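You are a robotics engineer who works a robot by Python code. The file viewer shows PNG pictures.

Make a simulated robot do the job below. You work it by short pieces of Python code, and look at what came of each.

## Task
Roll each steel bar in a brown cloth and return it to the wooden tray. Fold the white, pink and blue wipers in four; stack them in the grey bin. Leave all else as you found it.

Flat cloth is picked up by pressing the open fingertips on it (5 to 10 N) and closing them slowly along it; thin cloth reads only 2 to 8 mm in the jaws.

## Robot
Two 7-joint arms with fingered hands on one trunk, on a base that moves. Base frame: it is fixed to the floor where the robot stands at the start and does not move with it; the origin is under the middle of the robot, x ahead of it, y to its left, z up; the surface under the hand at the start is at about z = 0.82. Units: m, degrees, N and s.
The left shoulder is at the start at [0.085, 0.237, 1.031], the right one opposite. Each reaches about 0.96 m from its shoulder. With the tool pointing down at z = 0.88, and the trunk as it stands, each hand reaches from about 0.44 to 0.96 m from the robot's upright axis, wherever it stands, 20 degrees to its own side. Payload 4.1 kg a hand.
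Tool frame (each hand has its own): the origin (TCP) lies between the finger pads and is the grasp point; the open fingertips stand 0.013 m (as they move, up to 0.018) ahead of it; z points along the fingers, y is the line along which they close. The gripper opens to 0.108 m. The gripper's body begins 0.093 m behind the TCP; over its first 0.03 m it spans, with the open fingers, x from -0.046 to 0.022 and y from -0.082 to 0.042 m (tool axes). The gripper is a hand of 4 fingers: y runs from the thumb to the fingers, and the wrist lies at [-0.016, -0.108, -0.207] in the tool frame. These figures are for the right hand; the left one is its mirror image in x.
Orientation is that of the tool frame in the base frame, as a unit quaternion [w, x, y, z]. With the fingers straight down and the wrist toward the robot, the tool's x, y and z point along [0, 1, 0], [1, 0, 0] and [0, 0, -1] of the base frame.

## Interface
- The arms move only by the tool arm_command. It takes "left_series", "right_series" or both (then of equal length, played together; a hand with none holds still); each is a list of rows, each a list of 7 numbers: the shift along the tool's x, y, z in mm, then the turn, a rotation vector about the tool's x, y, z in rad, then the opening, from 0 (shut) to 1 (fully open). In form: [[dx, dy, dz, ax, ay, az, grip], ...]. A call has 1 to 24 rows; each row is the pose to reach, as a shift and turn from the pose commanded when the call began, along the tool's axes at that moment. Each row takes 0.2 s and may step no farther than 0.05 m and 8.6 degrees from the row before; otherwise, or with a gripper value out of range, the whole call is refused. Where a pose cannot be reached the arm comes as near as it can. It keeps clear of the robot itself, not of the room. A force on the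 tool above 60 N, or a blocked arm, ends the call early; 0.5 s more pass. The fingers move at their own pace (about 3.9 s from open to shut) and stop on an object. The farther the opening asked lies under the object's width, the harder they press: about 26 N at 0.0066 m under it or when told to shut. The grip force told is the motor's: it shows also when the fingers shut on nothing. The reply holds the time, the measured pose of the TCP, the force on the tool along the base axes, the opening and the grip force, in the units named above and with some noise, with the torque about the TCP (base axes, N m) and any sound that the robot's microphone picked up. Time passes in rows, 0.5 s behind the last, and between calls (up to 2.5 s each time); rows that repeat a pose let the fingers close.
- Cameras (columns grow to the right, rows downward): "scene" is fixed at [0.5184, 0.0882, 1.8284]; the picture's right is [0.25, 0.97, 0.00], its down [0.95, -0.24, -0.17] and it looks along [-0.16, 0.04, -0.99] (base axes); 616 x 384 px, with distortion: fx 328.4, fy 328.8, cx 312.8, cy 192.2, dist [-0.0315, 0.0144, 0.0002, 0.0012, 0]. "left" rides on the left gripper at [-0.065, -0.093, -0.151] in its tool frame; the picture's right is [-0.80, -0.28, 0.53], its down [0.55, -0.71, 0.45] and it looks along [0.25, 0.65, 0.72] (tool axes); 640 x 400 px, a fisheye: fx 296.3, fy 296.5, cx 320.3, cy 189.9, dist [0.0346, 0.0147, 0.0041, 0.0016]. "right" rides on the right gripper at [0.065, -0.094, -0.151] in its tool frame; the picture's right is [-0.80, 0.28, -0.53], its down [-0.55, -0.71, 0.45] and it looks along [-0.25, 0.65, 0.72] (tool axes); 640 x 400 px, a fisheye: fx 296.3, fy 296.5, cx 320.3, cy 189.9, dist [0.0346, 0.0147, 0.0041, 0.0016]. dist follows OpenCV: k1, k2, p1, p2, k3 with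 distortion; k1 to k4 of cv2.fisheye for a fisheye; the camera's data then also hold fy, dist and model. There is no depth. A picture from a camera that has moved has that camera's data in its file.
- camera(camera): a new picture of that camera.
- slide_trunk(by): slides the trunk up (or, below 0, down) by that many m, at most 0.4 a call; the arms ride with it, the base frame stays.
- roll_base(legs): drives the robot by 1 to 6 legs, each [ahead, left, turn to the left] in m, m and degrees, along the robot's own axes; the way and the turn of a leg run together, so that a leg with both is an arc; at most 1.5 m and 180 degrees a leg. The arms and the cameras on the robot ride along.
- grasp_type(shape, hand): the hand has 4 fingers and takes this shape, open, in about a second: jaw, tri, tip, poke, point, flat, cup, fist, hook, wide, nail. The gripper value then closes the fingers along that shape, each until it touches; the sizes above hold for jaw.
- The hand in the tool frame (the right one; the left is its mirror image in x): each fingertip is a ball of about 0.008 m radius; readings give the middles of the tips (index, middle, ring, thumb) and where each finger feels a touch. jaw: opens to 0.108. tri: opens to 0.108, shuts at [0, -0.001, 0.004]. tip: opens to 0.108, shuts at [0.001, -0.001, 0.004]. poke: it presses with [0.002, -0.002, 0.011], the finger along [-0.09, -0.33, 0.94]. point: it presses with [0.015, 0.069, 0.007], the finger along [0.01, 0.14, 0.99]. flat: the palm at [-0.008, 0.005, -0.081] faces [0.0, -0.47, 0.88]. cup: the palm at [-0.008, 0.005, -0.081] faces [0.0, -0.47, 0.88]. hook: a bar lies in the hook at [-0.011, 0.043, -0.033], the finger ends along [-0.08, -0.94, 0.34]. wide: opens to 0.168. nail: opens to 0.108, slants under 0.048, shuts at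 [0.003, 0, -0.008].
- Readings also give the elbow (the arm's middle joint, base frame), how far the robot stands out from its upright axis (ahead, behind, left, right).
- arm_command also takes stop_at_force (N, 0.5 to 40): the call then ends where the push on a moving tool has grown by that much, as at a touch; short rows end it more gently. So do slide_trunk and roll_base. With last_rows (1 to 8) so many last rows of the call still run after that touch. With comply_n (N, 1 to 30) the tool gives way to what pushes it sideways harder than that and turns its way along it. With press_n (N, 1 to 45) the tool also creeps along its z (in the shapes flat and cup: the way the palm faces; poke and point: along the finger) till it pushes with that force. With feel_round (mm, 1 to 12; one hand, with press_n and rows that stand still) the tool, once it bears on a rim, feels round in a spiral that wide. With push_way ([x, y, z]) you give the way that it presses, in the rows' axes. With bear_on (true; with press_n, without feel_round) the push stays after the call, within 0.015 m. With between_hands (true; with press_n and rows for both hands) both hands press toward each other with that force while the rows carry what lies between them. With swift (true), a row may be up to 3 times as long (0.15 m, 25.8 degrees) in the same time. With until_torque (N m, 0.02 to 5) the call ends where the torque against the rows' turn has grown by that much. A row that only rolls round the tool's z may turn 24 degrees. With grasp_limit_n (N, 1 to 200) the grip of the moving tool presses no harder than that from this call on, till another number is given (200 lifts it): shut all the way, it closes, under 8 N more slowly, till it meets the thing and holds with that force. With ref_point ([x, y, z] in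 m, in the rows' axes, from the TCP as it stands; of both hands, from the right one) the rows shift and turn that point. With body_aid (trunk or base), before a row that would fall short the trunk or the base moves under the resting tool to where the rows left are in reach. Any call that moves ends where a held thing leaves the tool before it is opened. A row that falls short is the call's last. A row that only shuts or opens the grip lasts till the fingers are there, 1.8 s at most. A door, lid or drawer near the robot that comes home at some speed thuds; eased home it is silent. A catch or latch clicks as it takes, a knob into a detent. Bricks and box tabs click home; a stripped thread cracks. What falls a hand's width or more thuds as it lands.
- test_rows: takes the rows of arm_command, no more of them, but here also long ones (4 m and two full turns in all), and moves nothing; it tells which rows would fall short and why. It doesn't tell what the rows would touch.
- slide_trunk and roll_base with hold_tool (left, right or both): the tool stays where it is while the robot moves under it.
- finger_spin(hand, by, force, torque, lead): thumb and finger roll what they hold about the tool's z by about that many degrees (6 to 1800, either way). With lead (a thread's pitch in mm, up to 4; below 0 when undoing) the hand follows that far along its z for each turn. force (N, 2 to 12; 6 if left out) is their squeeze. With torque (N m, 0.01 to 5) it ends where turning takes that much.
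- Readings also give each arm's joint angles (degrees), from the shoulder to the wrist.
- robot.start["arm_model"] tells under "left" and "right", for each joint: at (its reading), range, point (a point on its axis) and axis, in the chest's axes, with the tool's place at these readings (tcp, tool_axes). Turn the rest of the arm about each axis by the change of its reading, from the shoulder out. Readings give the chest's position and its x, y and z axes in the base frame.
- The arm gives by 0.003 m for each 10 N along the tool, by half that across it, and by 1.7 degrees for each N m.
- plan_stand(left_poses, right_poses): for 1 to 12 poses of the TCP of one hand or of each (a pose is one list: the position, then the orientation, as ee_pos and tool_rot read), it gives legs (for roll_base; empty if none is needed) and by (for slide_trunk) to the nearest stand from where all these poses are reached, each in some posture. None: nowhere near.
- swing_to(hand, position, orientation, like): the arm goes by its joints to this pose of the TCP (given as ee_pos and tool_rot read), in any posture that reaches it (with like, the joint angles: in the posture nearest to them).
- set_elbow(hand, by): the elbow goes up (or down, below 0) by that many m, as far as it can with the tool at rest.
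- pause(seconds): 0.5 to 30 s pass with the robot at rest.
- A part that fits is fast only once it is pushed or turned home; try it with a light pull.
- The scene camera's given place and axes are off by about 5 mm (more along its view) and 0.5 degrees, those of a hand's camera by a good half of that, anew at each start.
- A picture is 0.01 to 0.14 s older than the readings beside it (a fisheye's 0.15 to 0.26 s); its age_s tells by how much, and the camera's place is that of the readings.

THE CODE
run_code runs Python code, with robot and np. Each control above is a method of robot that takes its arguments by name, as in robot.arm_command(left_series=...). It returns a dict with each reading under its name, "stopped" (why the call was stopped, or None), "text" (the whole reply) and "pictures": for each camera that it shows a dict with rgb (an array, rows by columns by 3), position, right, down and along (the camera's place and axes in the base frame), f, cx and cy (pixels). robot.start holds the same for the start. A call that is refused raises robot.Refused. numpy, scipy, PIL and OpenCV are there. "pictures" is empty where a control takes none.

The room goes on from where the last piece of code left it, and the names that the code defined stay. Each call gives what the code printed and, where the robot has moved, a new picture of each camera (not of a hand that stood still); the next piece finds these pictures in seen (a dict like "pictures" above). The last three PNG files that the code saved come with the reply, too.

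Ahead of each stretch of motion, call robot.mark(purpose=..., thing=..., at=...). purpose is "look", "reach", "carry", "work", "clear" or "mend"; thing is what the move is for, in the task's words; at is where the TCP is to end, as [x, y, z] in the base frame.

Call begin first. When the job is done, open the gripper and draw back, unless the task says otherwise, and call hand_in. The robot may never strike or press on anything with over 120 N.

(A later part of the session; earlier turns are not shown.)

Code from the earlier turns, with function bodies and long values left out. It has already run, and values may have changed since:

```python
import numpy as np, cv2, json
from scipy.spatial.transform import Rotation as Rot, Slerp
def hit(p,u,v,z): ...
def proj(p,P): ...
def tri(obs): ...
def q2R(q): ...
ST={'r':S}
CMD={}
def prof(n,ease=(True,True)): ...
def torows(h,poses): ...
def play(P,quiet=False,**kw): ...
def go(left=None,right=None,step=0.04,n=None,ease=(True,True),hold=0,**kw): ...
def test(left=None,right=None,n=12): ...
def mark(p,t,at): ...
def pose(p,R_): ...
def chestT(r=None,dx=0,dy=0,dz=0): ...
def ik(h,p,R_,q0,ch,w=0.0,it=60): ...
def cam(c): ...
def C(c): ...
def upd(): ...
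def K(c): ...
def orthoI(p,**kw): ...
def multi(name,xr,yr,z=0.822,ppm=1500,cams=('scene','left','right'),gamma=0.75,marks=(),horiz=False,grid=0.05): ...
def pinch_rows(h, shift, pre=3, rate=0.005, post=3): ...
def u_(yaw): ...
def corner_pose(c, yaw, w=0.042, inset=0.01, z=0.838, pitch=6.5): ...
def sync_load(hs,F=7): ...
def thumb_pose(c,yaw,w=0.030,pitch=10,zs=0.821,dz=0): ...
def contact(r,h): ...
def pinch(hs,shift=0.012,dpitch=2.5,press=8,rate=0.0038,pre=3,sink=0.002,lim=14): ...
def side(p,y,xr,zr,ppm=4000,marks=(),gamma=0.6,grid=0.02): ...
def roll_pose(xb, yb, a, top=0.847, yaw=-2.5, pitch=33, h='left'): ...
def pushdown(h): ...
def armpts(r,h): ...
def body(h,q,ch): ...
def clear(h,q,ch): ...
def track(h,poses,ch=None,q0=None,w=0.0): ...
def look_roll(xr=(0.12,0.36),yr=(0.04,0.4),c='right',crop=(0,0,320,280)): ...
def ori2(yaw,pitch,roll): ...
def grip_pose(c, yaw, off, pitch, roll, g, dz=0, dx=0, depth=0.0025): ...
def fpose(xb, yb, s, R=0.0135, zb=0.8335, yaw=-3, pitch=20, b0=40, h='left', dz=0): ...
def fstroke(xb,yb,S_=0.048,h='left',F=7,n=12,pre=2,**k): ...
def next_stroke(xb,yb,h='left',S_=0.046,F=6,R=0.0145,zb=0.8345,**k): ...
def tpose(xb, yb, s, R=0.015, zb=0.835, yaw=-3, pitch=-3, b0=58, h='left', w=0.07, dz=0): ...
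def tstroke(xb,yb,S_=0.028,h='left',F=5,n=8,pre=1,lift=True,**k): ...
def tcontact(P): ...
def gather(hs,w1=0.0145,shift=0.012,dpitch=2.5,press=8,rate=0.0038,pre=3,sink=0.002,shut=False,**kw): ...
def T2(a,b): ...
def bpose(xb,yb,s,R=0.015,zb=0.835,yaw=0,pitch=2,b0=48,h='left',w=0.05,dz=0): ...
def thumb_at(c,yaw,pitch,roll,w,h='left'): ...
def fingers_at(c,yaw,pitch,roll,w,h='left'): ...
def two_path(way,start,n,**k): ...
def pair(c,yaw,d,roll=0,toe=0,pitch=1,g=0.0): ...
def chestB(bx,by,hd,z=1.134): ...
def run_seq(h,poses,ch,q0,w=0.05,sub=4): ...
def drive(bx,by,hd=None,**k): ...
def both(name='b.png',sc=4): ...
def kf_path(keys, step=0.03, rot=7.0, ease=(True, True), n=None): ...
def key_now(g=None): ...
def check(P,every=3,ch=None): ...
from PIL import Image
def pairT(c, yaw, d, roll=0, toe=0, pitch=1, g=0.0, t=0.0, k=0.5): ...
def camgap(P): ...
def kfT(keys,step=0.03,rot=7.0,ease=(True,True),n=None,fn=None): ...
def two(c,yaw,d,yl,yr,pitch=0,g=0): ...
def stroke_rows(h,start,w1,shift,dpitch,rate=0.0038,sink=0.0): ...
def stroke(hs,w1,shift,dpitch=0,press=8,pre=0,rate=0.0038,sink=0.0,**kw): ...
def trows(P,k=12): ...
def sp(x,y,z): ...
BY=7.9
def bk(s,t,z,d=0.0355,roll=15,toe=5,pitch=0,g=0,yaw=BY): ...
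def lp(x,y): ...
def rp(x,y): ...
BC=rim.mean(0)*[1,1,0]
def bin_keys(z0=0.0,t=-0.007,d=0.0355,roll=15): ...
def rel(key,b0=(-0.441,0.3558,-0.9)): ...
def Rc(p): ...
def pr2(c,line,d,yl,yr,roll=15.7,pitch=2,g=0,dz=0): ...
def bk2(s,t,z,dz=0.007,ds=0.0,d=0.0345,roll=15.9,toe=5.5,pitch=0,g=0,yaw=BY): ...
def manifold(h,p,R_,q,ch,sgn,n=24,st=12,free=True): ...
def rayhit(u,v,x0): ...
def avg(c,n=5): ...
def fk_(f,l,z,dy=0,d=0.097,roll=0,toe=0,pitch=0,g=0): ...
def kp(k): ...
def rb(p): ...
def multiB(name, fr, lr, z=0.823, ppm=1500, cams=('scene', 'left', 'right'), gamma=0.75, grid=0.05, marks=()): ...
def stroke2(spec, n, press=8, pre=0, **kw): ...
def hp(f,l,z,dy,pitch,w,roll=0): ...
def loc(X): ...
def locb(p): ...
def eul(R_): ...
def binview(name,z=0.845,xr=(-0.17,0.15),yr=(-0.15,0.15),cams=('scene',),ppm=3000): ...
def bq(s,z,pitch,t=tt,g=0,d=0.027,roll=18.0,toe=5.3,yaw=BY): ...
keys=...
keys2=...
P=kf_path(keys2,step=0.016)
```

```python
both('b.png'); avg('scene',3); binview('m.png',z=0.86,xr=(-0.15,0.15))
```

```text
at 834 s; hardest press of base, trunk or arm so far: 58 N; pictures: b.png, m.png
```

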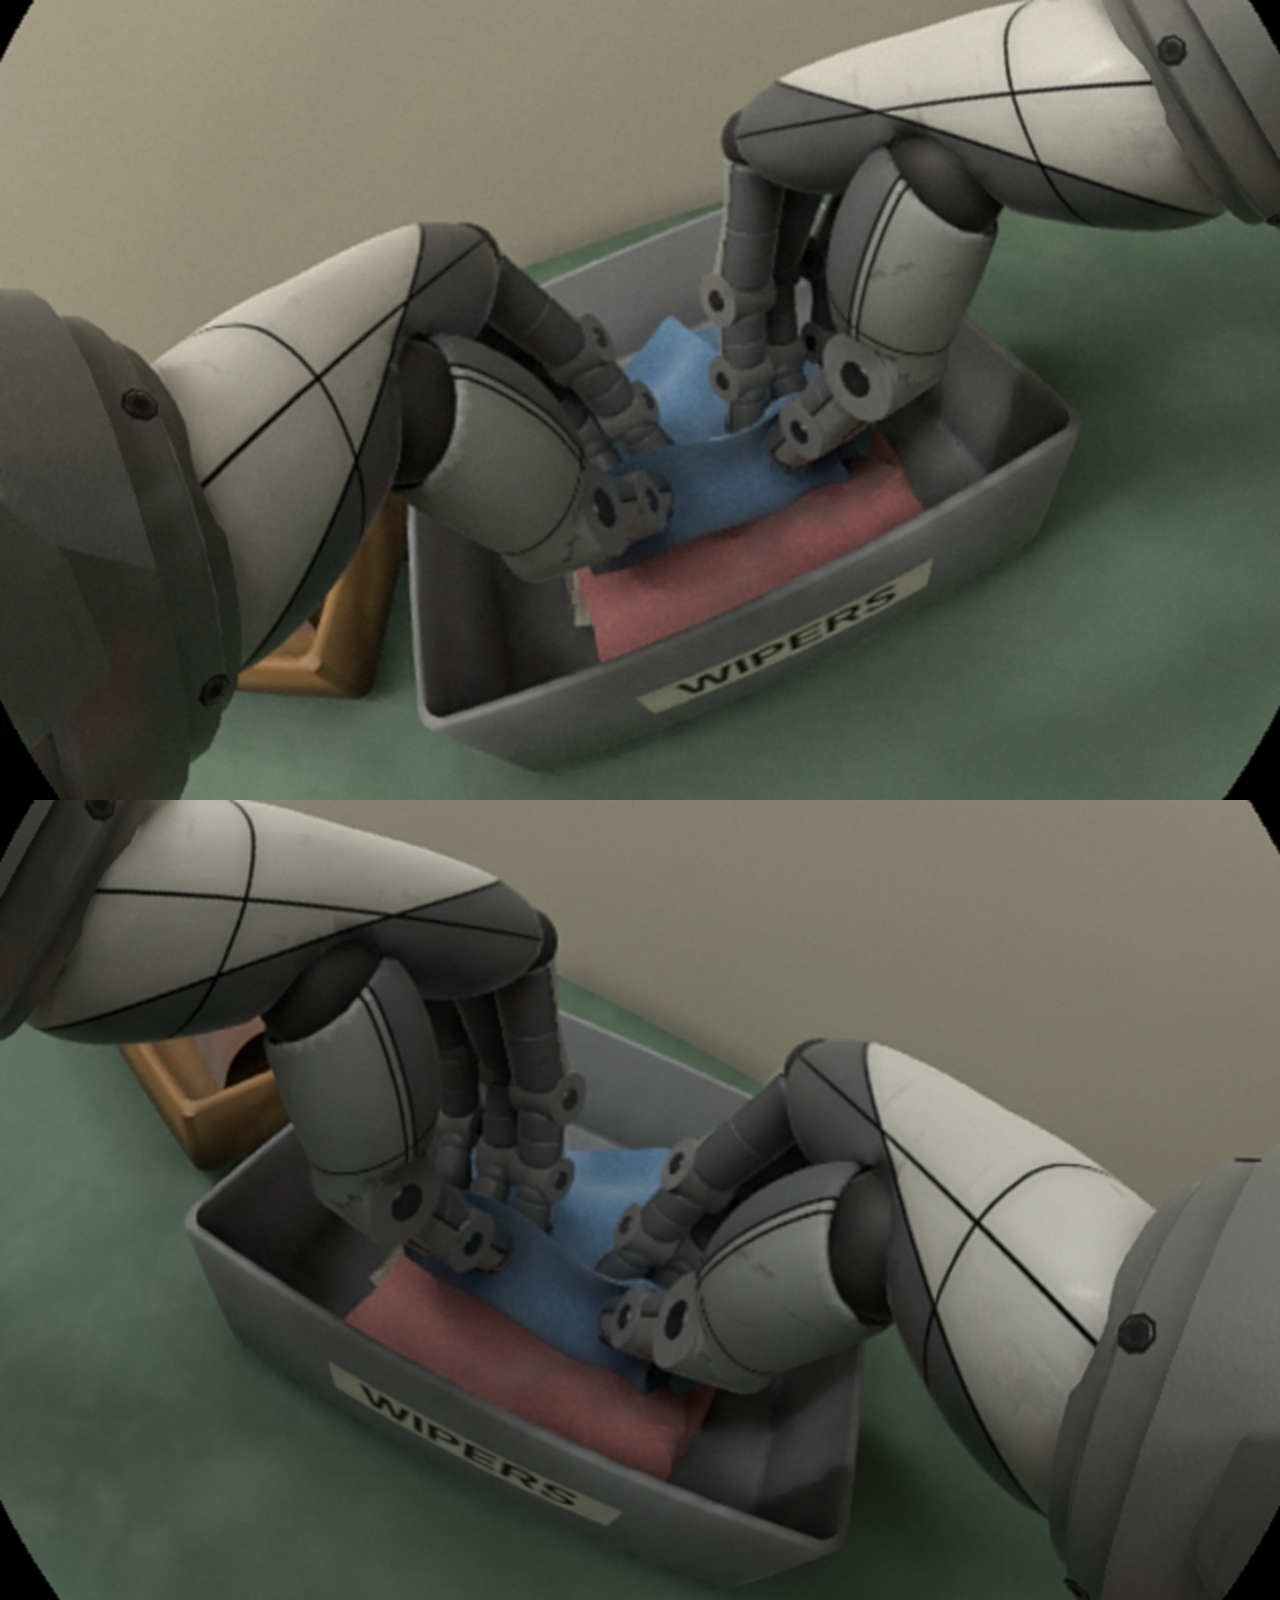

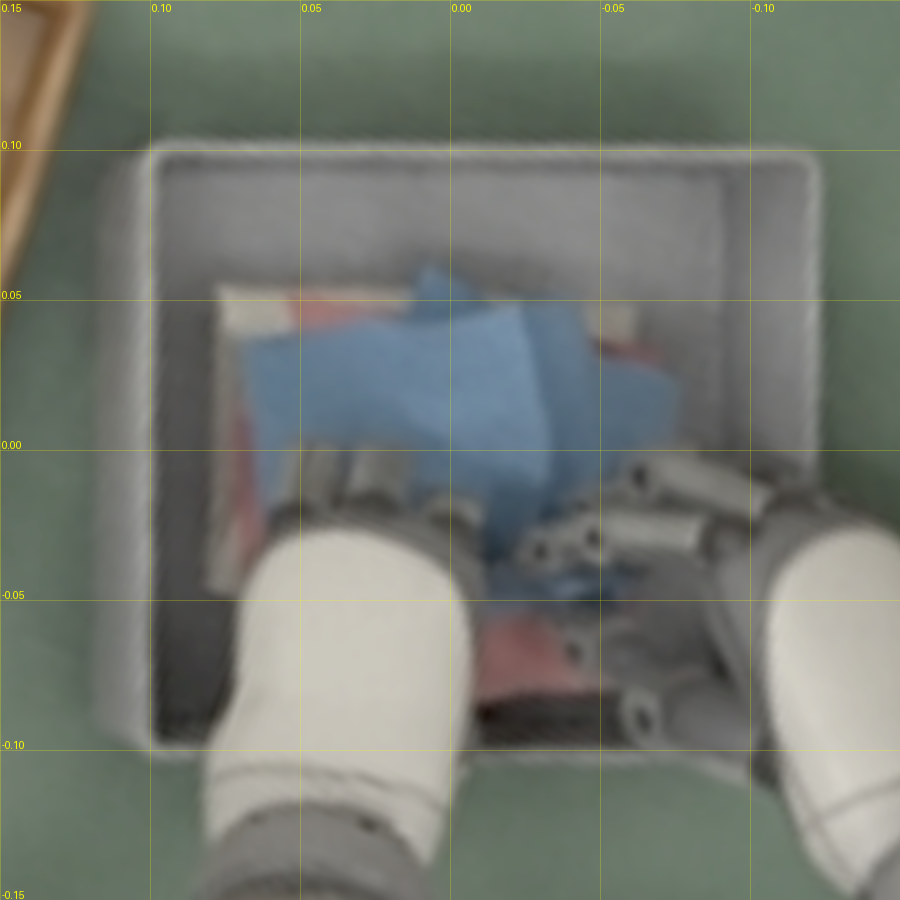

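```python
def about(piv,ang,dl=(0,0,0),dr=(0,0,0),g=0,base=None):
    base=base or CMD; Rz=Rot.from_euler('z',ang,degrees=True).as_matrix(); out=[]
    for h,dd in (('left',dl),('right',dr)):
        p,R_=base[h]; out.append((piv+Rz@(p-piv)+np.array(dd),Rz@R_,g))
    return out
piv=CMD['right'][0].copy()
T=[about(piv,-28*s,dl=-u_(BY+90)*0.003*s+[0,0,-0.003*s],dr=-u_(BY+90)*0.003*s) for s in prof(7,(True,True))]
P={'left':[t[0] for t in T],'right':[t[1] for t in T]}
print(camgap(P),locb(T[-1][0][0]),locb(T[-1][1][0])); check(P,every=2); trows(P)
```

```text
0.037227534073171496 [-0.019  0.016  0.883] [-0.044 -0.032  0.886]
left err 0.0000 margin [(37, 3), (40, 3), (43, 3), (44, 7)] clear 0.053 [ 58.  34. -53.  98.  50. -56.  48.]
right err 0.0000 margin [(24, 7), (32, 4), (31, 4), (31, 4)] clear 0.107 [  92.   45.  -92.   99. -133.   64.  -65.]
every row is in reach
left fingertips at the last pose, as now bent (base frame): [[0.522, -0.243, 0.884], [0.529, -0.226, 0.879], [0.542, -0.213, 0.878], [0.511, -0.23, 0.882]]
right fingertips at the last pose, as now bent (base frame): [[0.509, -0.274, 0.886], [0.505, -0.292, 0.881], [0.496, -0.307, 0.879], [0.492, -0.277, 0.883]]
at 834 s; hardest press of base, trunk or arm so far: 58 N; pictures: scene
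```

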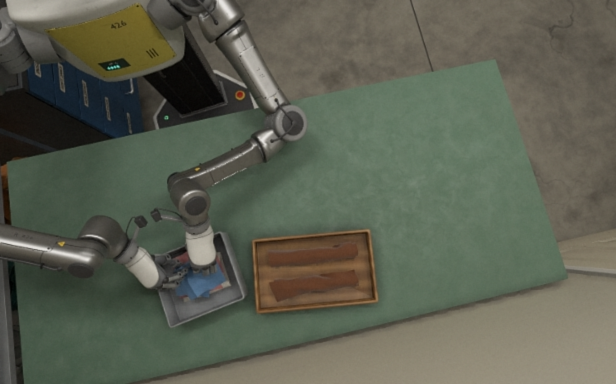

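```python
mark('work','blue wiper',P['left'][-1][0])
r=play(P)
```

```text
t 836.6 stopped: None | base [-0.2002, -0.2604, 3.7] chest z 1.1311
  left [0.5152, -0.2296, 0.8831] yaw/pitch/roll [-25.5   7.9 -18.3] F [1.0, 1.0, 2.0] T [-0.18, 0.1, -0.2] w 0.0086 gf 14.1 elb [0.185, 0.133, 0.981] q [56.2, 33.0, -50.5, 97.7, 49.4, -57.8, 46.2]
  right [0.497, -0.2811, 0.8864] yaw/pitch/roll [-14.6   7.9  18.1] F [0.0, 2.4, 0.5] T [0.05, 0.04, -0.07] w 0.0 gf 6.6 elb [0.263, -0.601, 1.225] q [95.1, 44.9, -96.3, 98.7, -132.6, 61.7, -61.9]
  * left joints allow a turn about the tool's z of [100.0, -20.0]
  * right joints allow a turn about the tool's z of [280.0, -180.0]
  * hardest press of base, trunk or arm so far 58 N
  * stops so far 1
at 837 s; hardest press of base, trunk or arm so far: 58 N; pictures: scene, right, left
```

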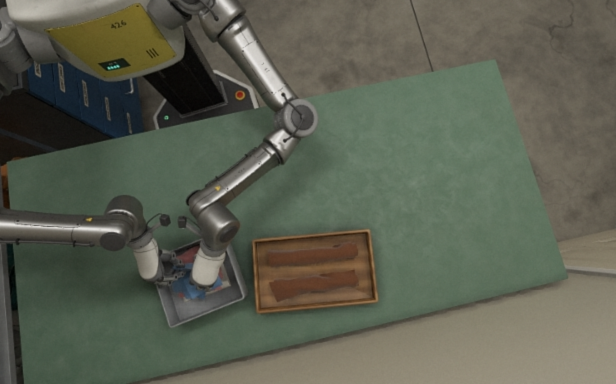

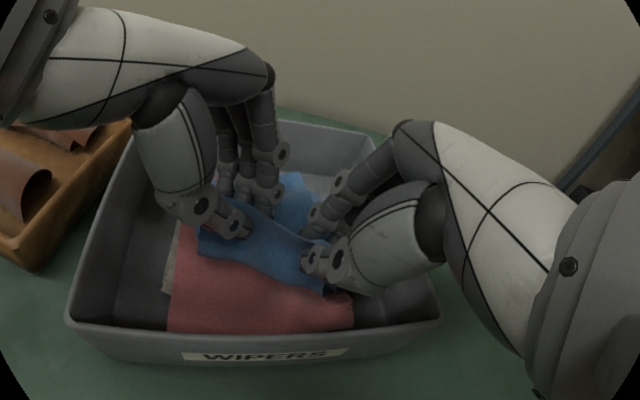

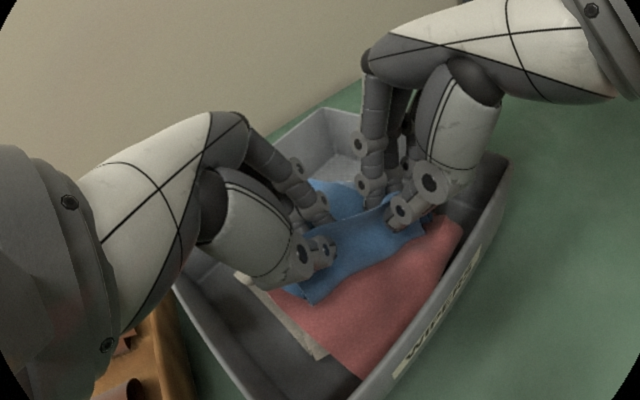

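```python
both('b.png'); avg('scene',4); binview('m.png',z=0.86,xr=(-0.15,0.15))
```

```text
at 837 s; hardest press of base, trunk or arm so far: 58 N; pictures: b.png, m.png
```

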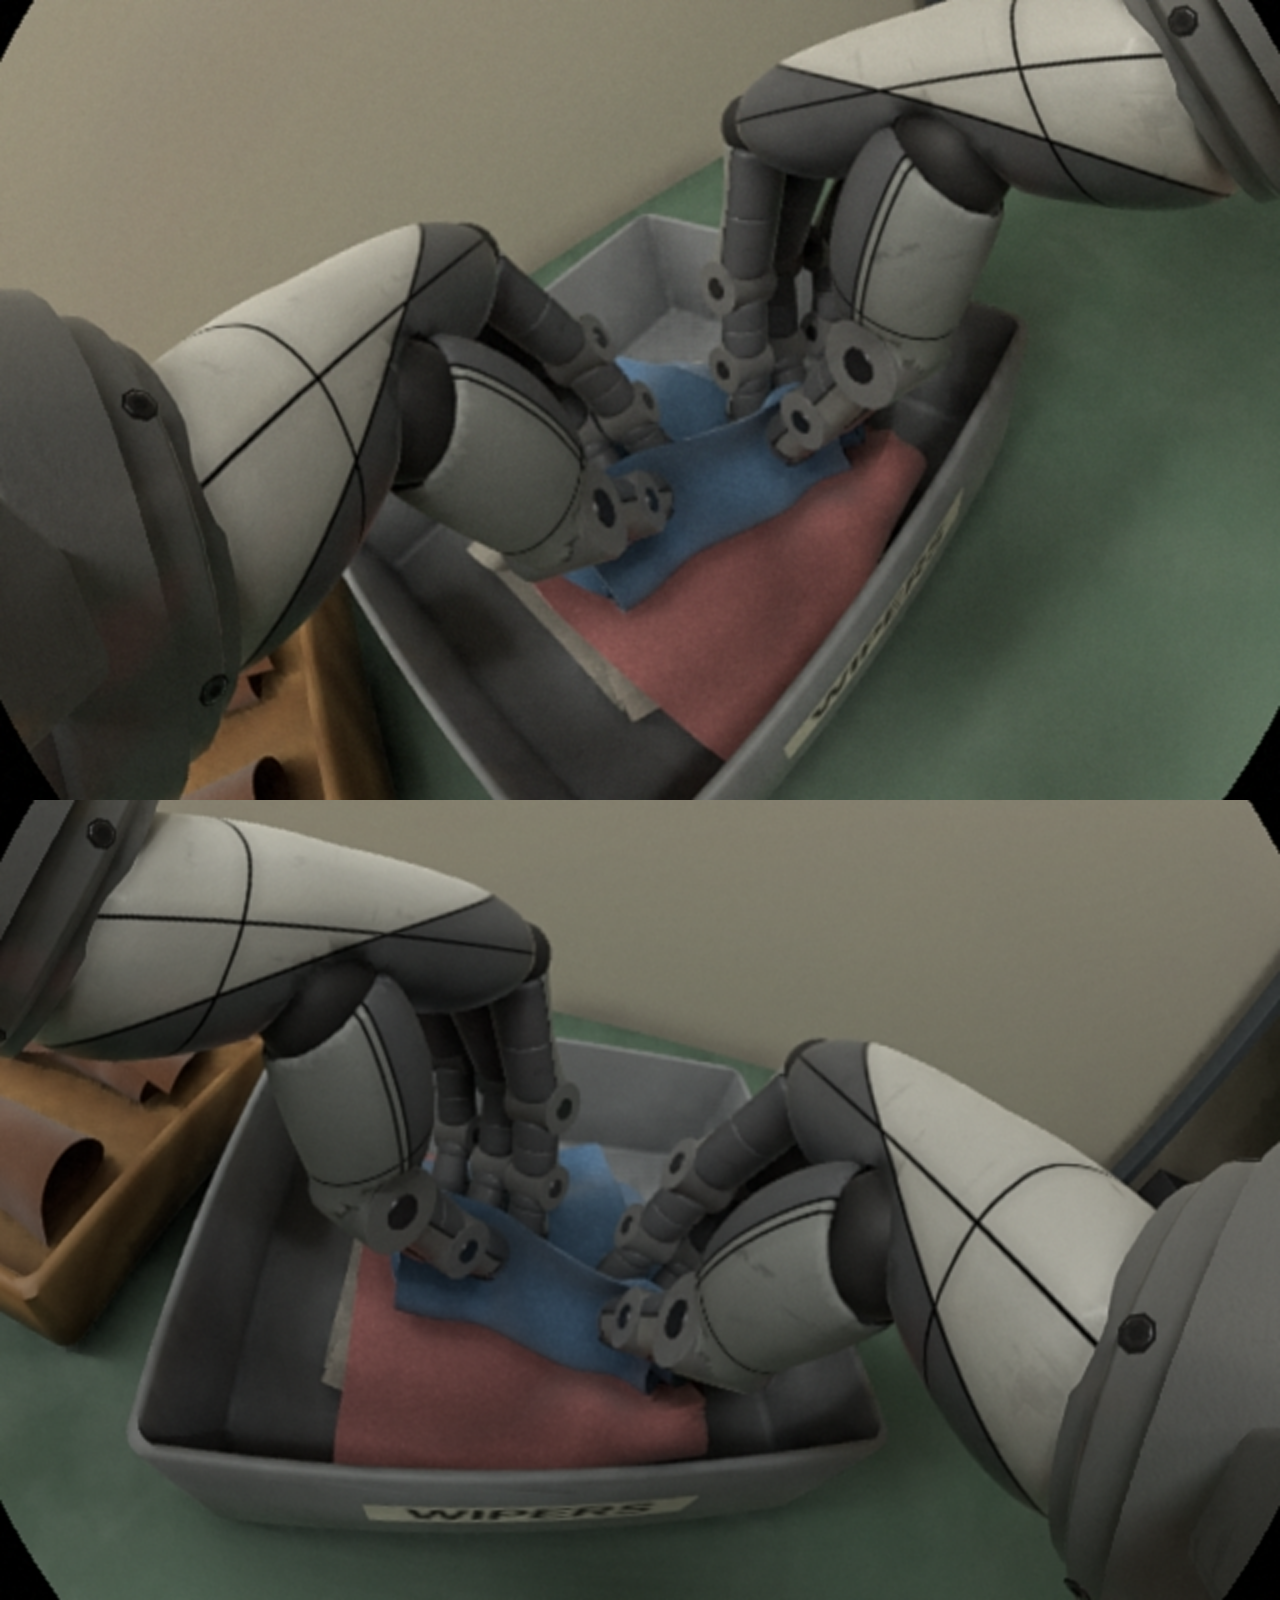

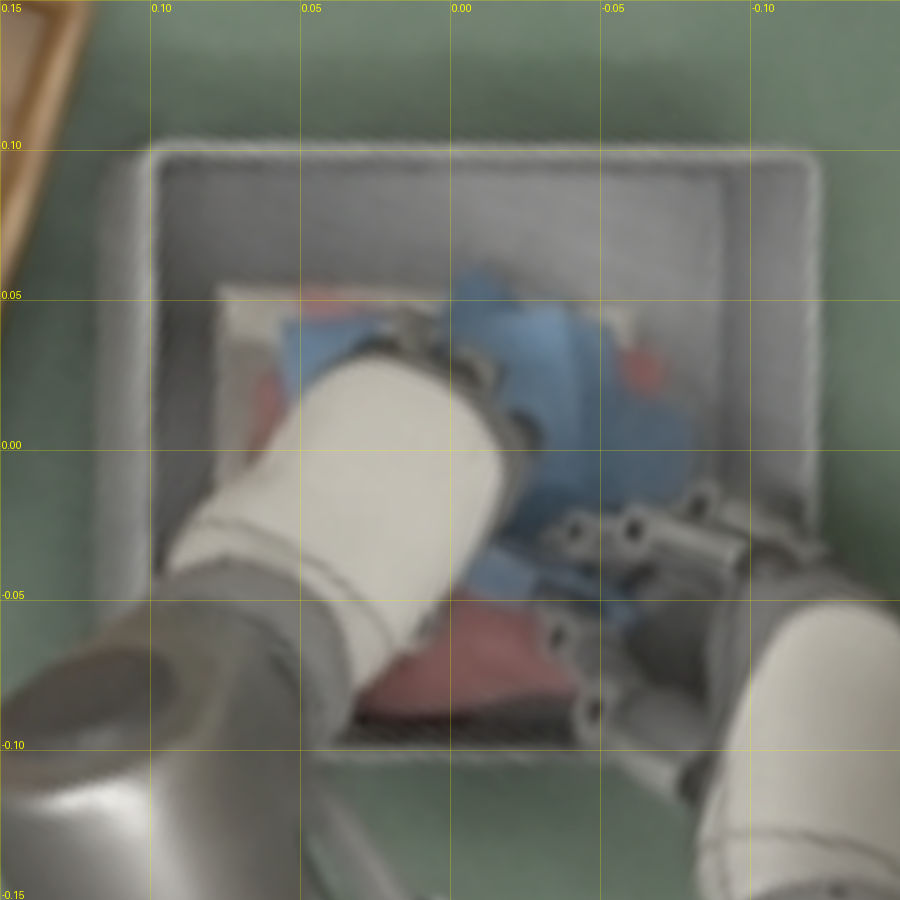

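```python
avg('left',4); avg('right',4)
L,Rr,Sc=K('left'),K('right'),K('scene')
def bpt(s,t,z): return BC+u_(BY)*s+u_(BY+90)*t+[0,0,z]
uv=np.array(proj(Sc,bpt(0.046,-0.037,0.86))).ravel()[:2]
X,e=tri([(Sc,*uv),(Rr,298.5,173.5)]); print('ridge tip',locb(X),e)
X,e=tri([(Sc,*uv),(Rr,298.5,173.5),(L,309,177.5)]); print('ridge tip',locb(X),e)
a=Image.fromarray(np.array(K('right')['rgb'])).crop((170,150,370,320)).resize((1000,850),Image.LANCZOS)
b=Image.fromarray(np.array(K('left')['rgb'])).crop((255,150,455,320)).resize((1000,850),Image.LANCZOS)
im=np.hstack([np.array(a),np.array(b)]).astype(float)/255
Image.fromarray((np.clip(im*1.4,0,1)**0.7*255).astype(np.uint8)).save('z.png')
```

```text
ridge tip [ 0.046 -0.034  0.87 ] [0.0004, 0.0004]
ridge tip [ 0.046 -0.034  0.871] [0.0006, 0.0008, 0.0009]
at 837 s; hardest press of base, trunk or arm so far: 58 N; pictures: z.png
```

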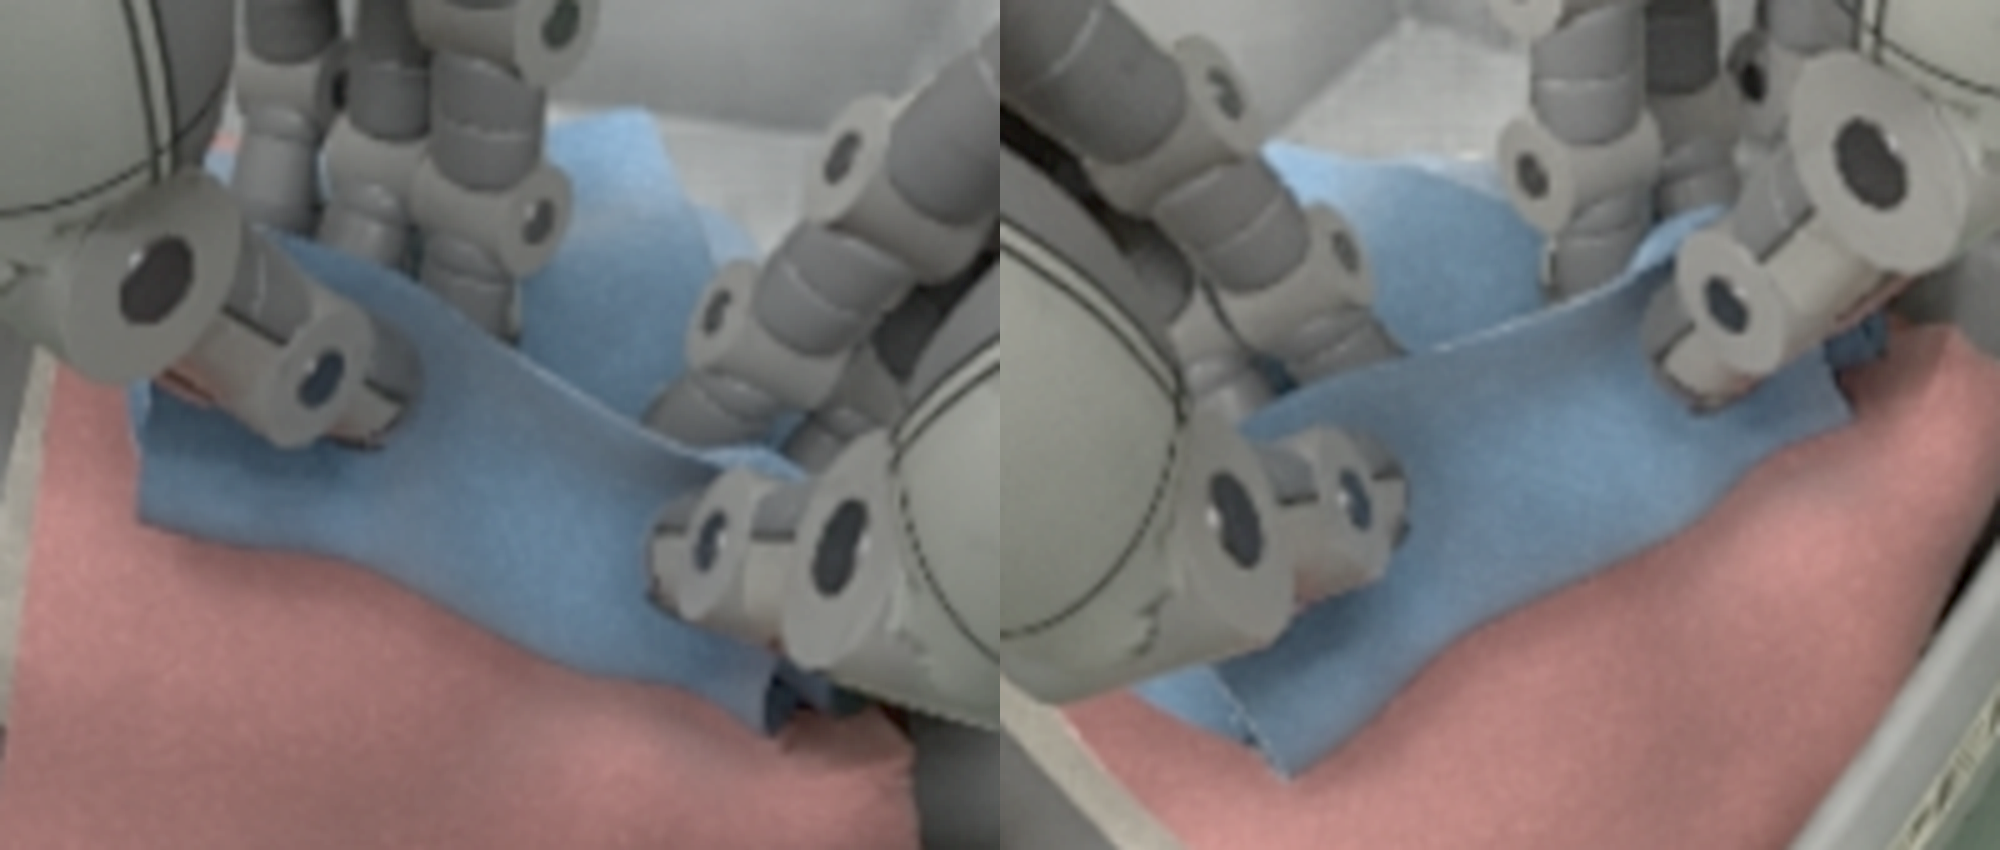

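```python
r=ST['r']
def tool(h,X): return np.round(q2R(r[h+'_tool_rot']).T@(X-np.array(r[h+'_ee_pos'])),3)
for n,h,o in [('Ldist','left',[(L,327,249),(Rr,234,226)]),('Lprox','left',[(L,302,253),(Rr,201,206)]),('Rdist','right',[(L,399,211),(Rr,312,256.5)]),('Rprox','right',[(L,427,180),(Rr,338,255.5)])]:
    X,e=tri(o); print(n,tool(h,X),locb(X),e)
# near rim & wall
for n,o in [('rimNL',[(Rr,68,321)]),('rimNR',[(Rr,441,320),])]:
    print(n,locb(hit(*o[0],0.886)))
# height of the pink near the crease / white corner
uv=np.array(proj(Sc,bpt(0.053,0.076,0.86))).ravel()[:2]
X,e=tri([(Sc,*uv),(L,235,274)]); print('white far-left corner',locb(X),e)
X,e=tri([(L,312.5,304.5),(Rr,198,254)]); print('bulge left',locb(X),e)
X,e=tri([(L,425,233),(Rr,324,296)]); print('bulge right',locb(X),e)
```

```text
Ldist [-0.014 -0.019 -0.022] [-0.041  0.022  0.905] [0.0001, 0.0001]
Lprox [-0.015 -0.034 -0.054] [-0.053  0.04   0.934] [0.0002, 0.0002]
Rdist [ 0.01  -0.014 -0.015] [-0.058 -0.021  0.902] [0.0003, 0.0003]
Rprox [ 0.015 -0.029 -0.053] [-0.078 -0.02   0.937] [0.0, 0.0]
rimNL [-0.095  0.108  0.886]
rimNR [-0.099 -0.109  0.886]
white far-left corner [0.054 0.069 0.84 ] [0.0015, 0.0015]
bulge left [-0.028  0.045  0.851] [0.0002, 0.0002]
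bulge right [-0.062 -0.042  0.857] [0.0002, 0.0002]
at 837 s; hardest press of base, trunk or arm so far: 58 N; pictures: none, as the robot has not moved
```

```python
def bq2(s,z,pitch,t=0,yaw=BY,g=0,d=0.0272): return bk(s,t,z,d,18.0+0.04*max(pitch-5,0),5.4+0.04*max(pitch-5,0),pitch,g,yaw)
keys=[key_now(0),bq2(-0.022,0.925,9,-0.005,-8),bq2(0.028,0.975,11,0,3),bq2(0.088,0.99,14,0.002),bq2(0.106,0.97,16,0.002)]
P=kf_path(keys,step=0.02,rot=6); print(len(P['left']),camgap(P)); check(P,every=2); trows(P)
mark('mend','blue wiper',P['right'][-1][0])
r=play(P)
for h in ('left','right'): print(h,r[h+'_fingertips'],locb(np.array(r[h+'_ee_pos'])))
```

```text
13 0.0336195948355857
left err 0.0000 margin [(43, 3), (42, 3), (43, 5), (44, 5), (45, 5), (49, 1), (51, 7)] clear 0.094 [ 67.  28. -53.  82.  29. -63.  74.]
right err 0.0000 margin [(32, 4), (34, 7), (28, 7), (23, 7), (20, 7), (17, 7), (16, 7)] clear 0.117 [  91.   42.  -90.   62.  -99.   28. -130.]
every row is in reach
left fingertips at the last pose, as now bent (base frame): [[0.649, -0.207, 0.973], [0.648, -0.189, 0.967], [0.652, -0.171, 0.967], [0.633, -0.202, 0.969]]
right fingertips at the last pose, as now bent (base frame): [[0.652, -0.242, 0.971], [0.656, -0.26, 0.965], [0.656, -0.277, 0.963], [0.639, -0.252, 0.966]]
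t 839.9 stopped: None | base [-0.2002, -0.2604, 3.7] chest z 1.1313
  left [0.6372, -0.1996, 0.97] yaw/pitch/roll [  2.3  16.1 -18.4] F [-0.3, 0.4, 0.8] T [-0.27, 0.04, -0.06] w 0.0086 gf 13.9 elb [0.223, 0.072, 1.016] q [64.9, 25.3, -48.1, 81.5, 26.2, -64.8, 70.2]
  right [0.6453, -0.2537, 0.97] yaw/pitch/roll [13.9 15.7 18.6] F [-0.7, 2.4, 0.3] T [-0.01, 0.16, -0.06] w 0.0 gf 5.7 elb [0.271, -0.586, 1.21] q [93.2, 41.8, -94.0, 62.0, -94.9, 25.8, -129.9]
  * left joints allow a turn about the tool's z of [90.0, -30.0]
  * right joints allow a turn about the tool's z of [90.0, 0.0]
  * hardest press of base, trunk or arm so far 58 N
  * stops so far 1
left [[-0.0092, 0.01, 0.0039], [0.0102, 0.0109, 0.003], [0.0274, 0.0173, -0.0013], [-0.0019, -0.0041, 0.0003]] [0.106 0.029 0.97 ]
right [[0.0088, 0.0094, 0.0046], [-0.0095, 0.0089, 0.0047], [-0.0266, 0.0031, -0.0005], [0.0006, -0.0063, 0.0043]] [ 0.106 -0.025  0.97 ]
at 840 s; hardest press of base, trunk or arm so far: 58 N; pictures: scene, right, left
```

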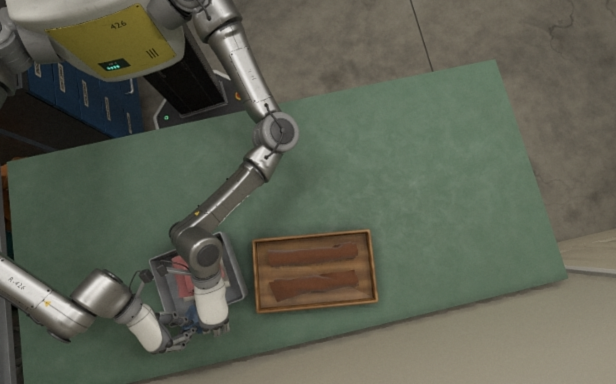

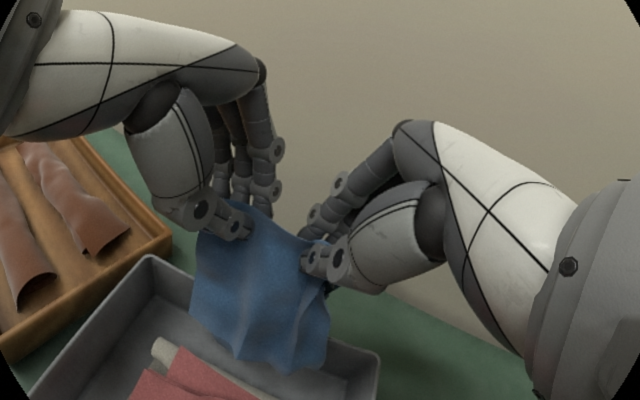

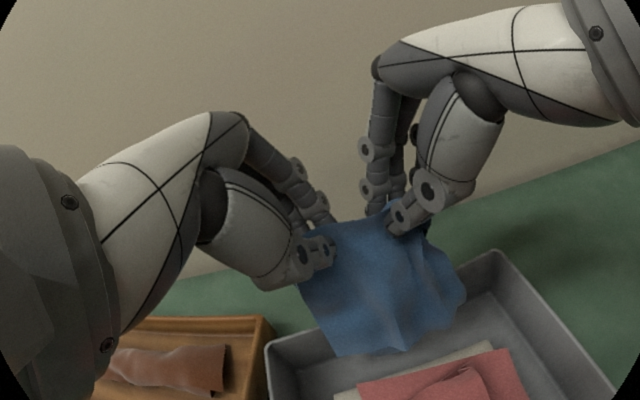

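```python
both('b.png'); avg('scene',3); binview('m.png',z=0.89,xr=(-0.1,0.22))
```

```text
at 841 s; hardest press of base, trunk or arm so far: 58 N; pictures: b.png, m.png
```

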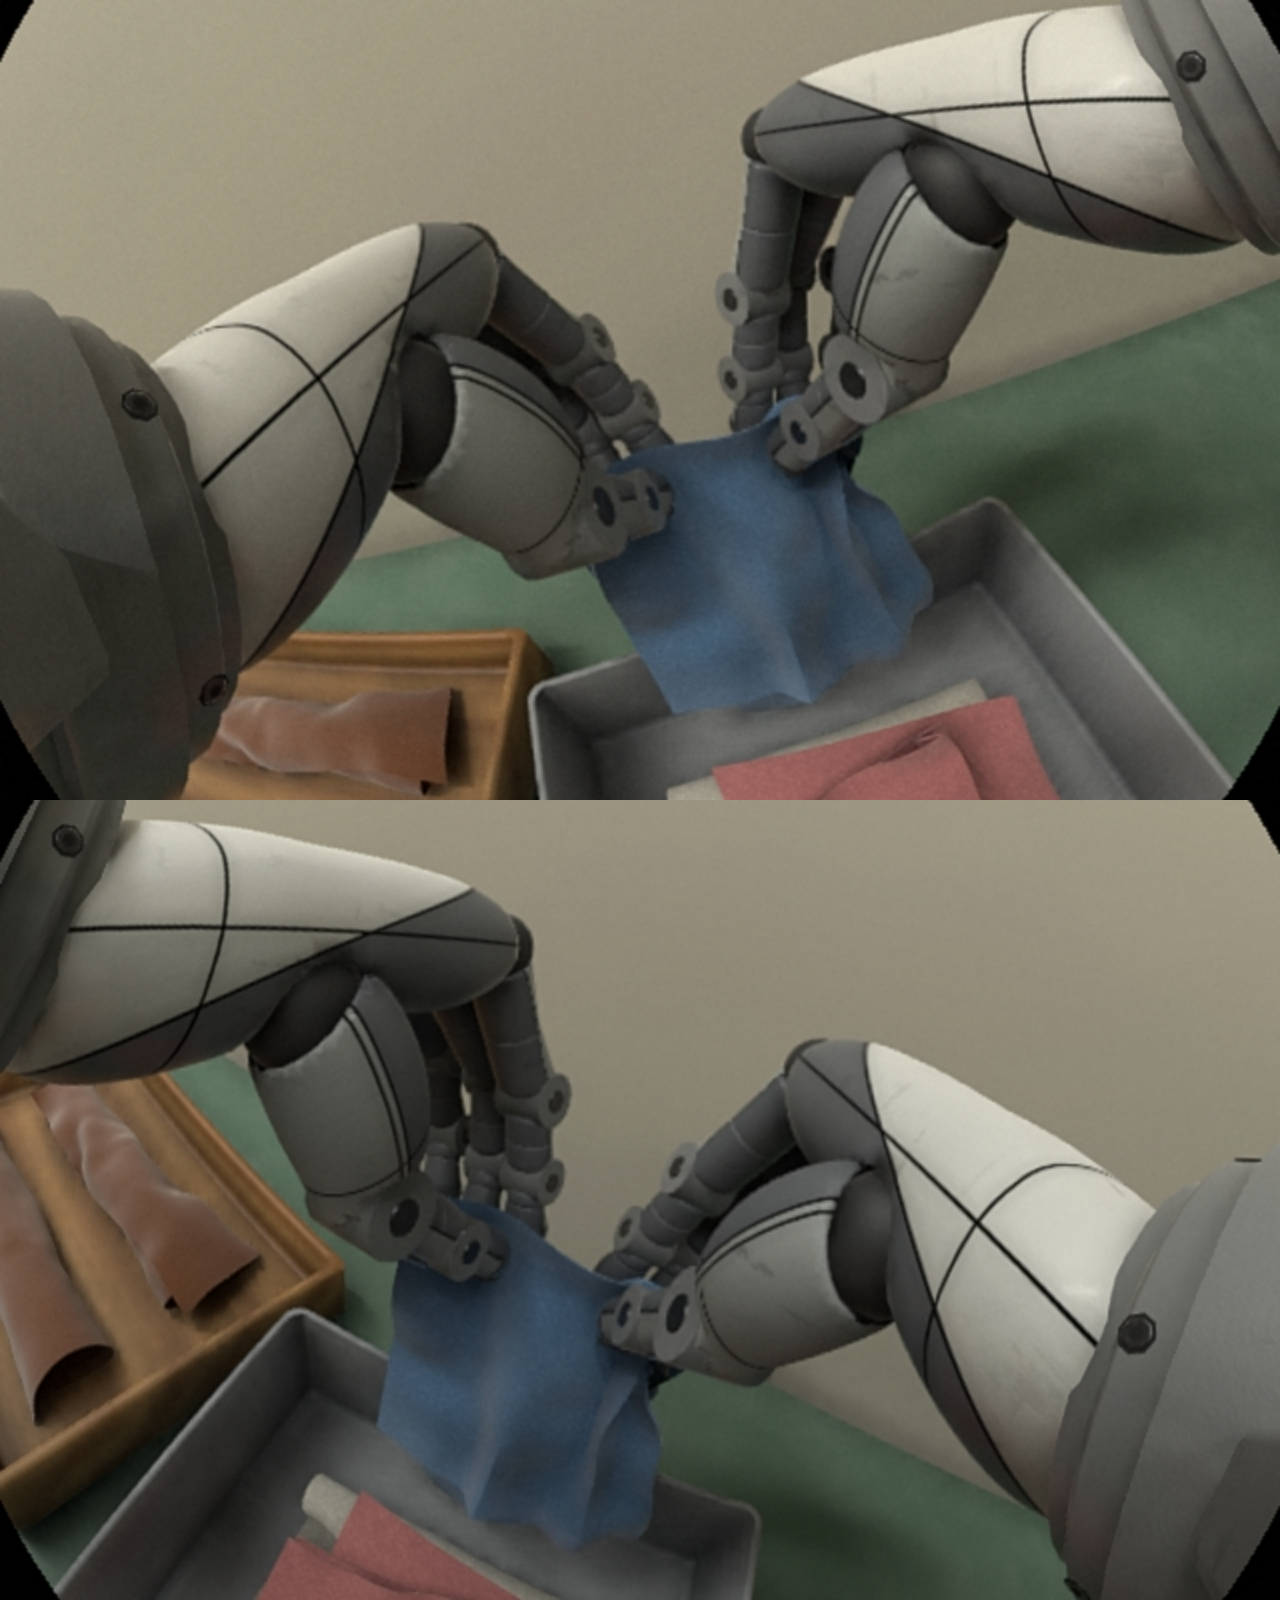

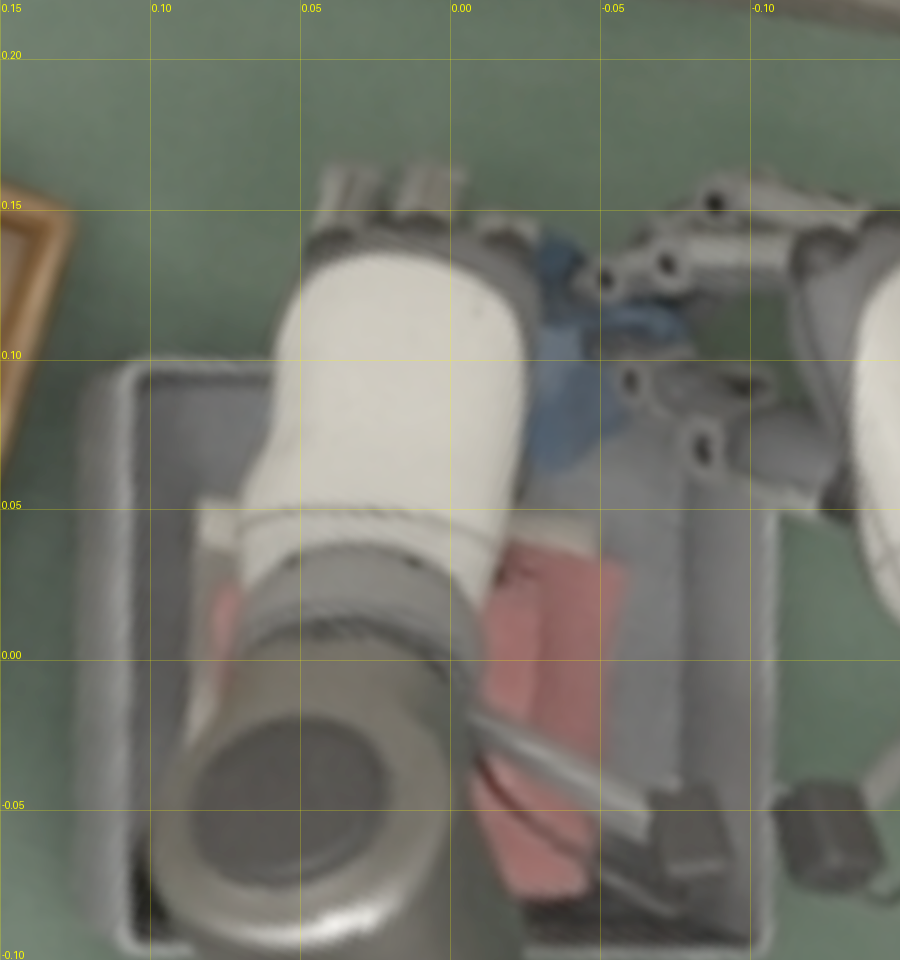

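```python
keys=[key_now(0),bq2(0.088,0.95,15,0.002),bq2(0.058,0.93,14,0.002),bq2(0.022,0.91,12,0.001),bq2(-0.011,0.892,9,0),bq2(-0.037,0.879,6,-0.001),bq2(-0.053,0.873,3,-0.002)]
P=kf_path(keys,step=0.014,rot=6); print(len(P['left']),camgap(P)); check(P,every=2)
mark('carry','blue wiper',P['right'][-1][0])
r=play(P)
for h in ('left','right'): print(h,r[h+'_fingertips'],locb(np.array(r[h+'_ee_pos'])))
```

```text
16 0.03377053861573925
left err 0.0000 margin [(49, 1), (48, 5), (46, 5), (44, 5), (42, 5), (40, 5), (38, 3), (37, 3), (36, 3)] clear 0.071 [ 55.  32. -56. 108.  30. -77.  82.]
right err 0.0000 margin [(14, 7), (14, 7), (15, 7), (17, 7), (19, 7), (20, 7), (22, 7), (23, 7), (23, 7)] clear 0.103 [  87.   52.  -92.   91. -113.   36. -109.]
t 844.4 stopped: None | base [-0.2002, -0.2604, 3.7] chest z 1.1314
  left [0.4798, -0.2251, 0.8724] yaw/pitch/roll [  2.6   3.2 -17.7] F [0.5, 0.6, 0.5] T [-0.19, 0.21, -0.25] w 0.0082 gf 14.2 elb [0.173, 0.11, 0.942] q [51.5, 28.1, -51.3, 106.9, 26.7, -80.1, 77.4]
  right [0.4878, -0.2795, 0.8738] yaw/pitch/roll [13.2  3.2 17.8] F [0.1, 1.7, -0.4] T [0.12, 0.06, 0.11] w 0.0 gf 11.0 elb [0.249, -0.643, 1.218] q [92.7, 50.9, -99.8, 91.5, -112.8, 31.2, -104.1]
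  * left joints allow a turn about the tool's z of [230.0, -40.0]
  * right joints allow a turn about the tool's z of [170.0, -10.0]
  * hardest press of base, trunk or arm so far 58 N
  * stops so far 1
left [[-0.0084, 0.0109, 0.0037], [0.0091, 0.0106, 0.0037], [0.0274, 0.0173, -0.0013], [-0.0022, -0.0042, 0.0018]] [-0.054  0.026  0.872]
right [[0.0103, 0.0077, 0.0056], [-0.0096, 0.0089, 0.0056], [-0.027, 0.0003, -0.0005], [0.0003, -0.0065, 0.0038]] [-0.053 -0.029  0.874]
at 845 s; hardest press of base, trunk or arm so far: 58 N; pictures: scene, right, left
```

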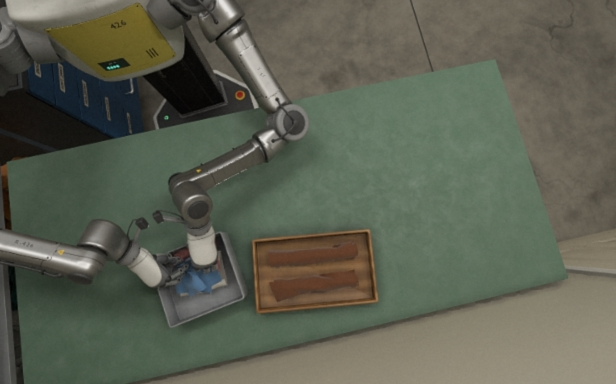

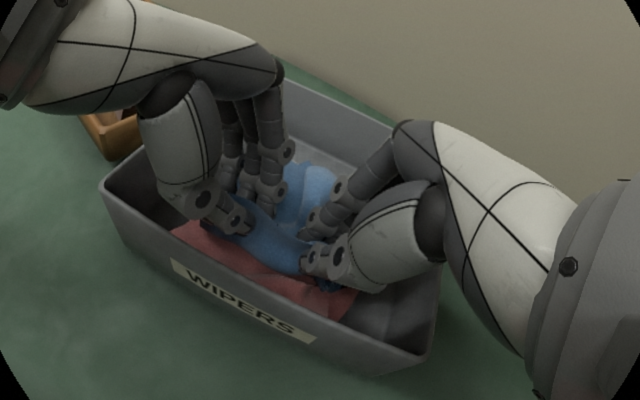

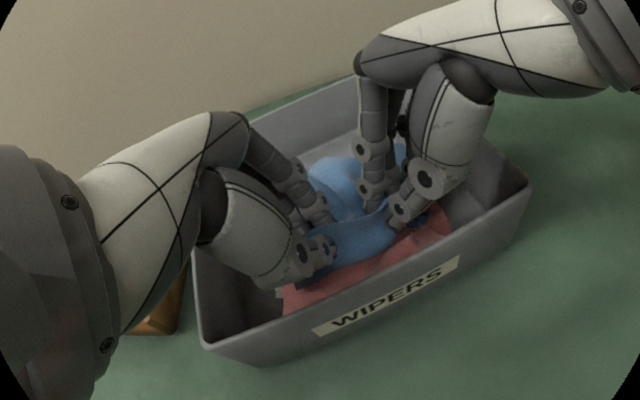

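```python
both('b.png'); avg('scene',5); binview('m.png',z=0.855,xr=(-0.15,0.15))
```

```text
at 845 s; hardest press of base, trunk or arm so far: 58 N; pictures: b.png, m.png
```

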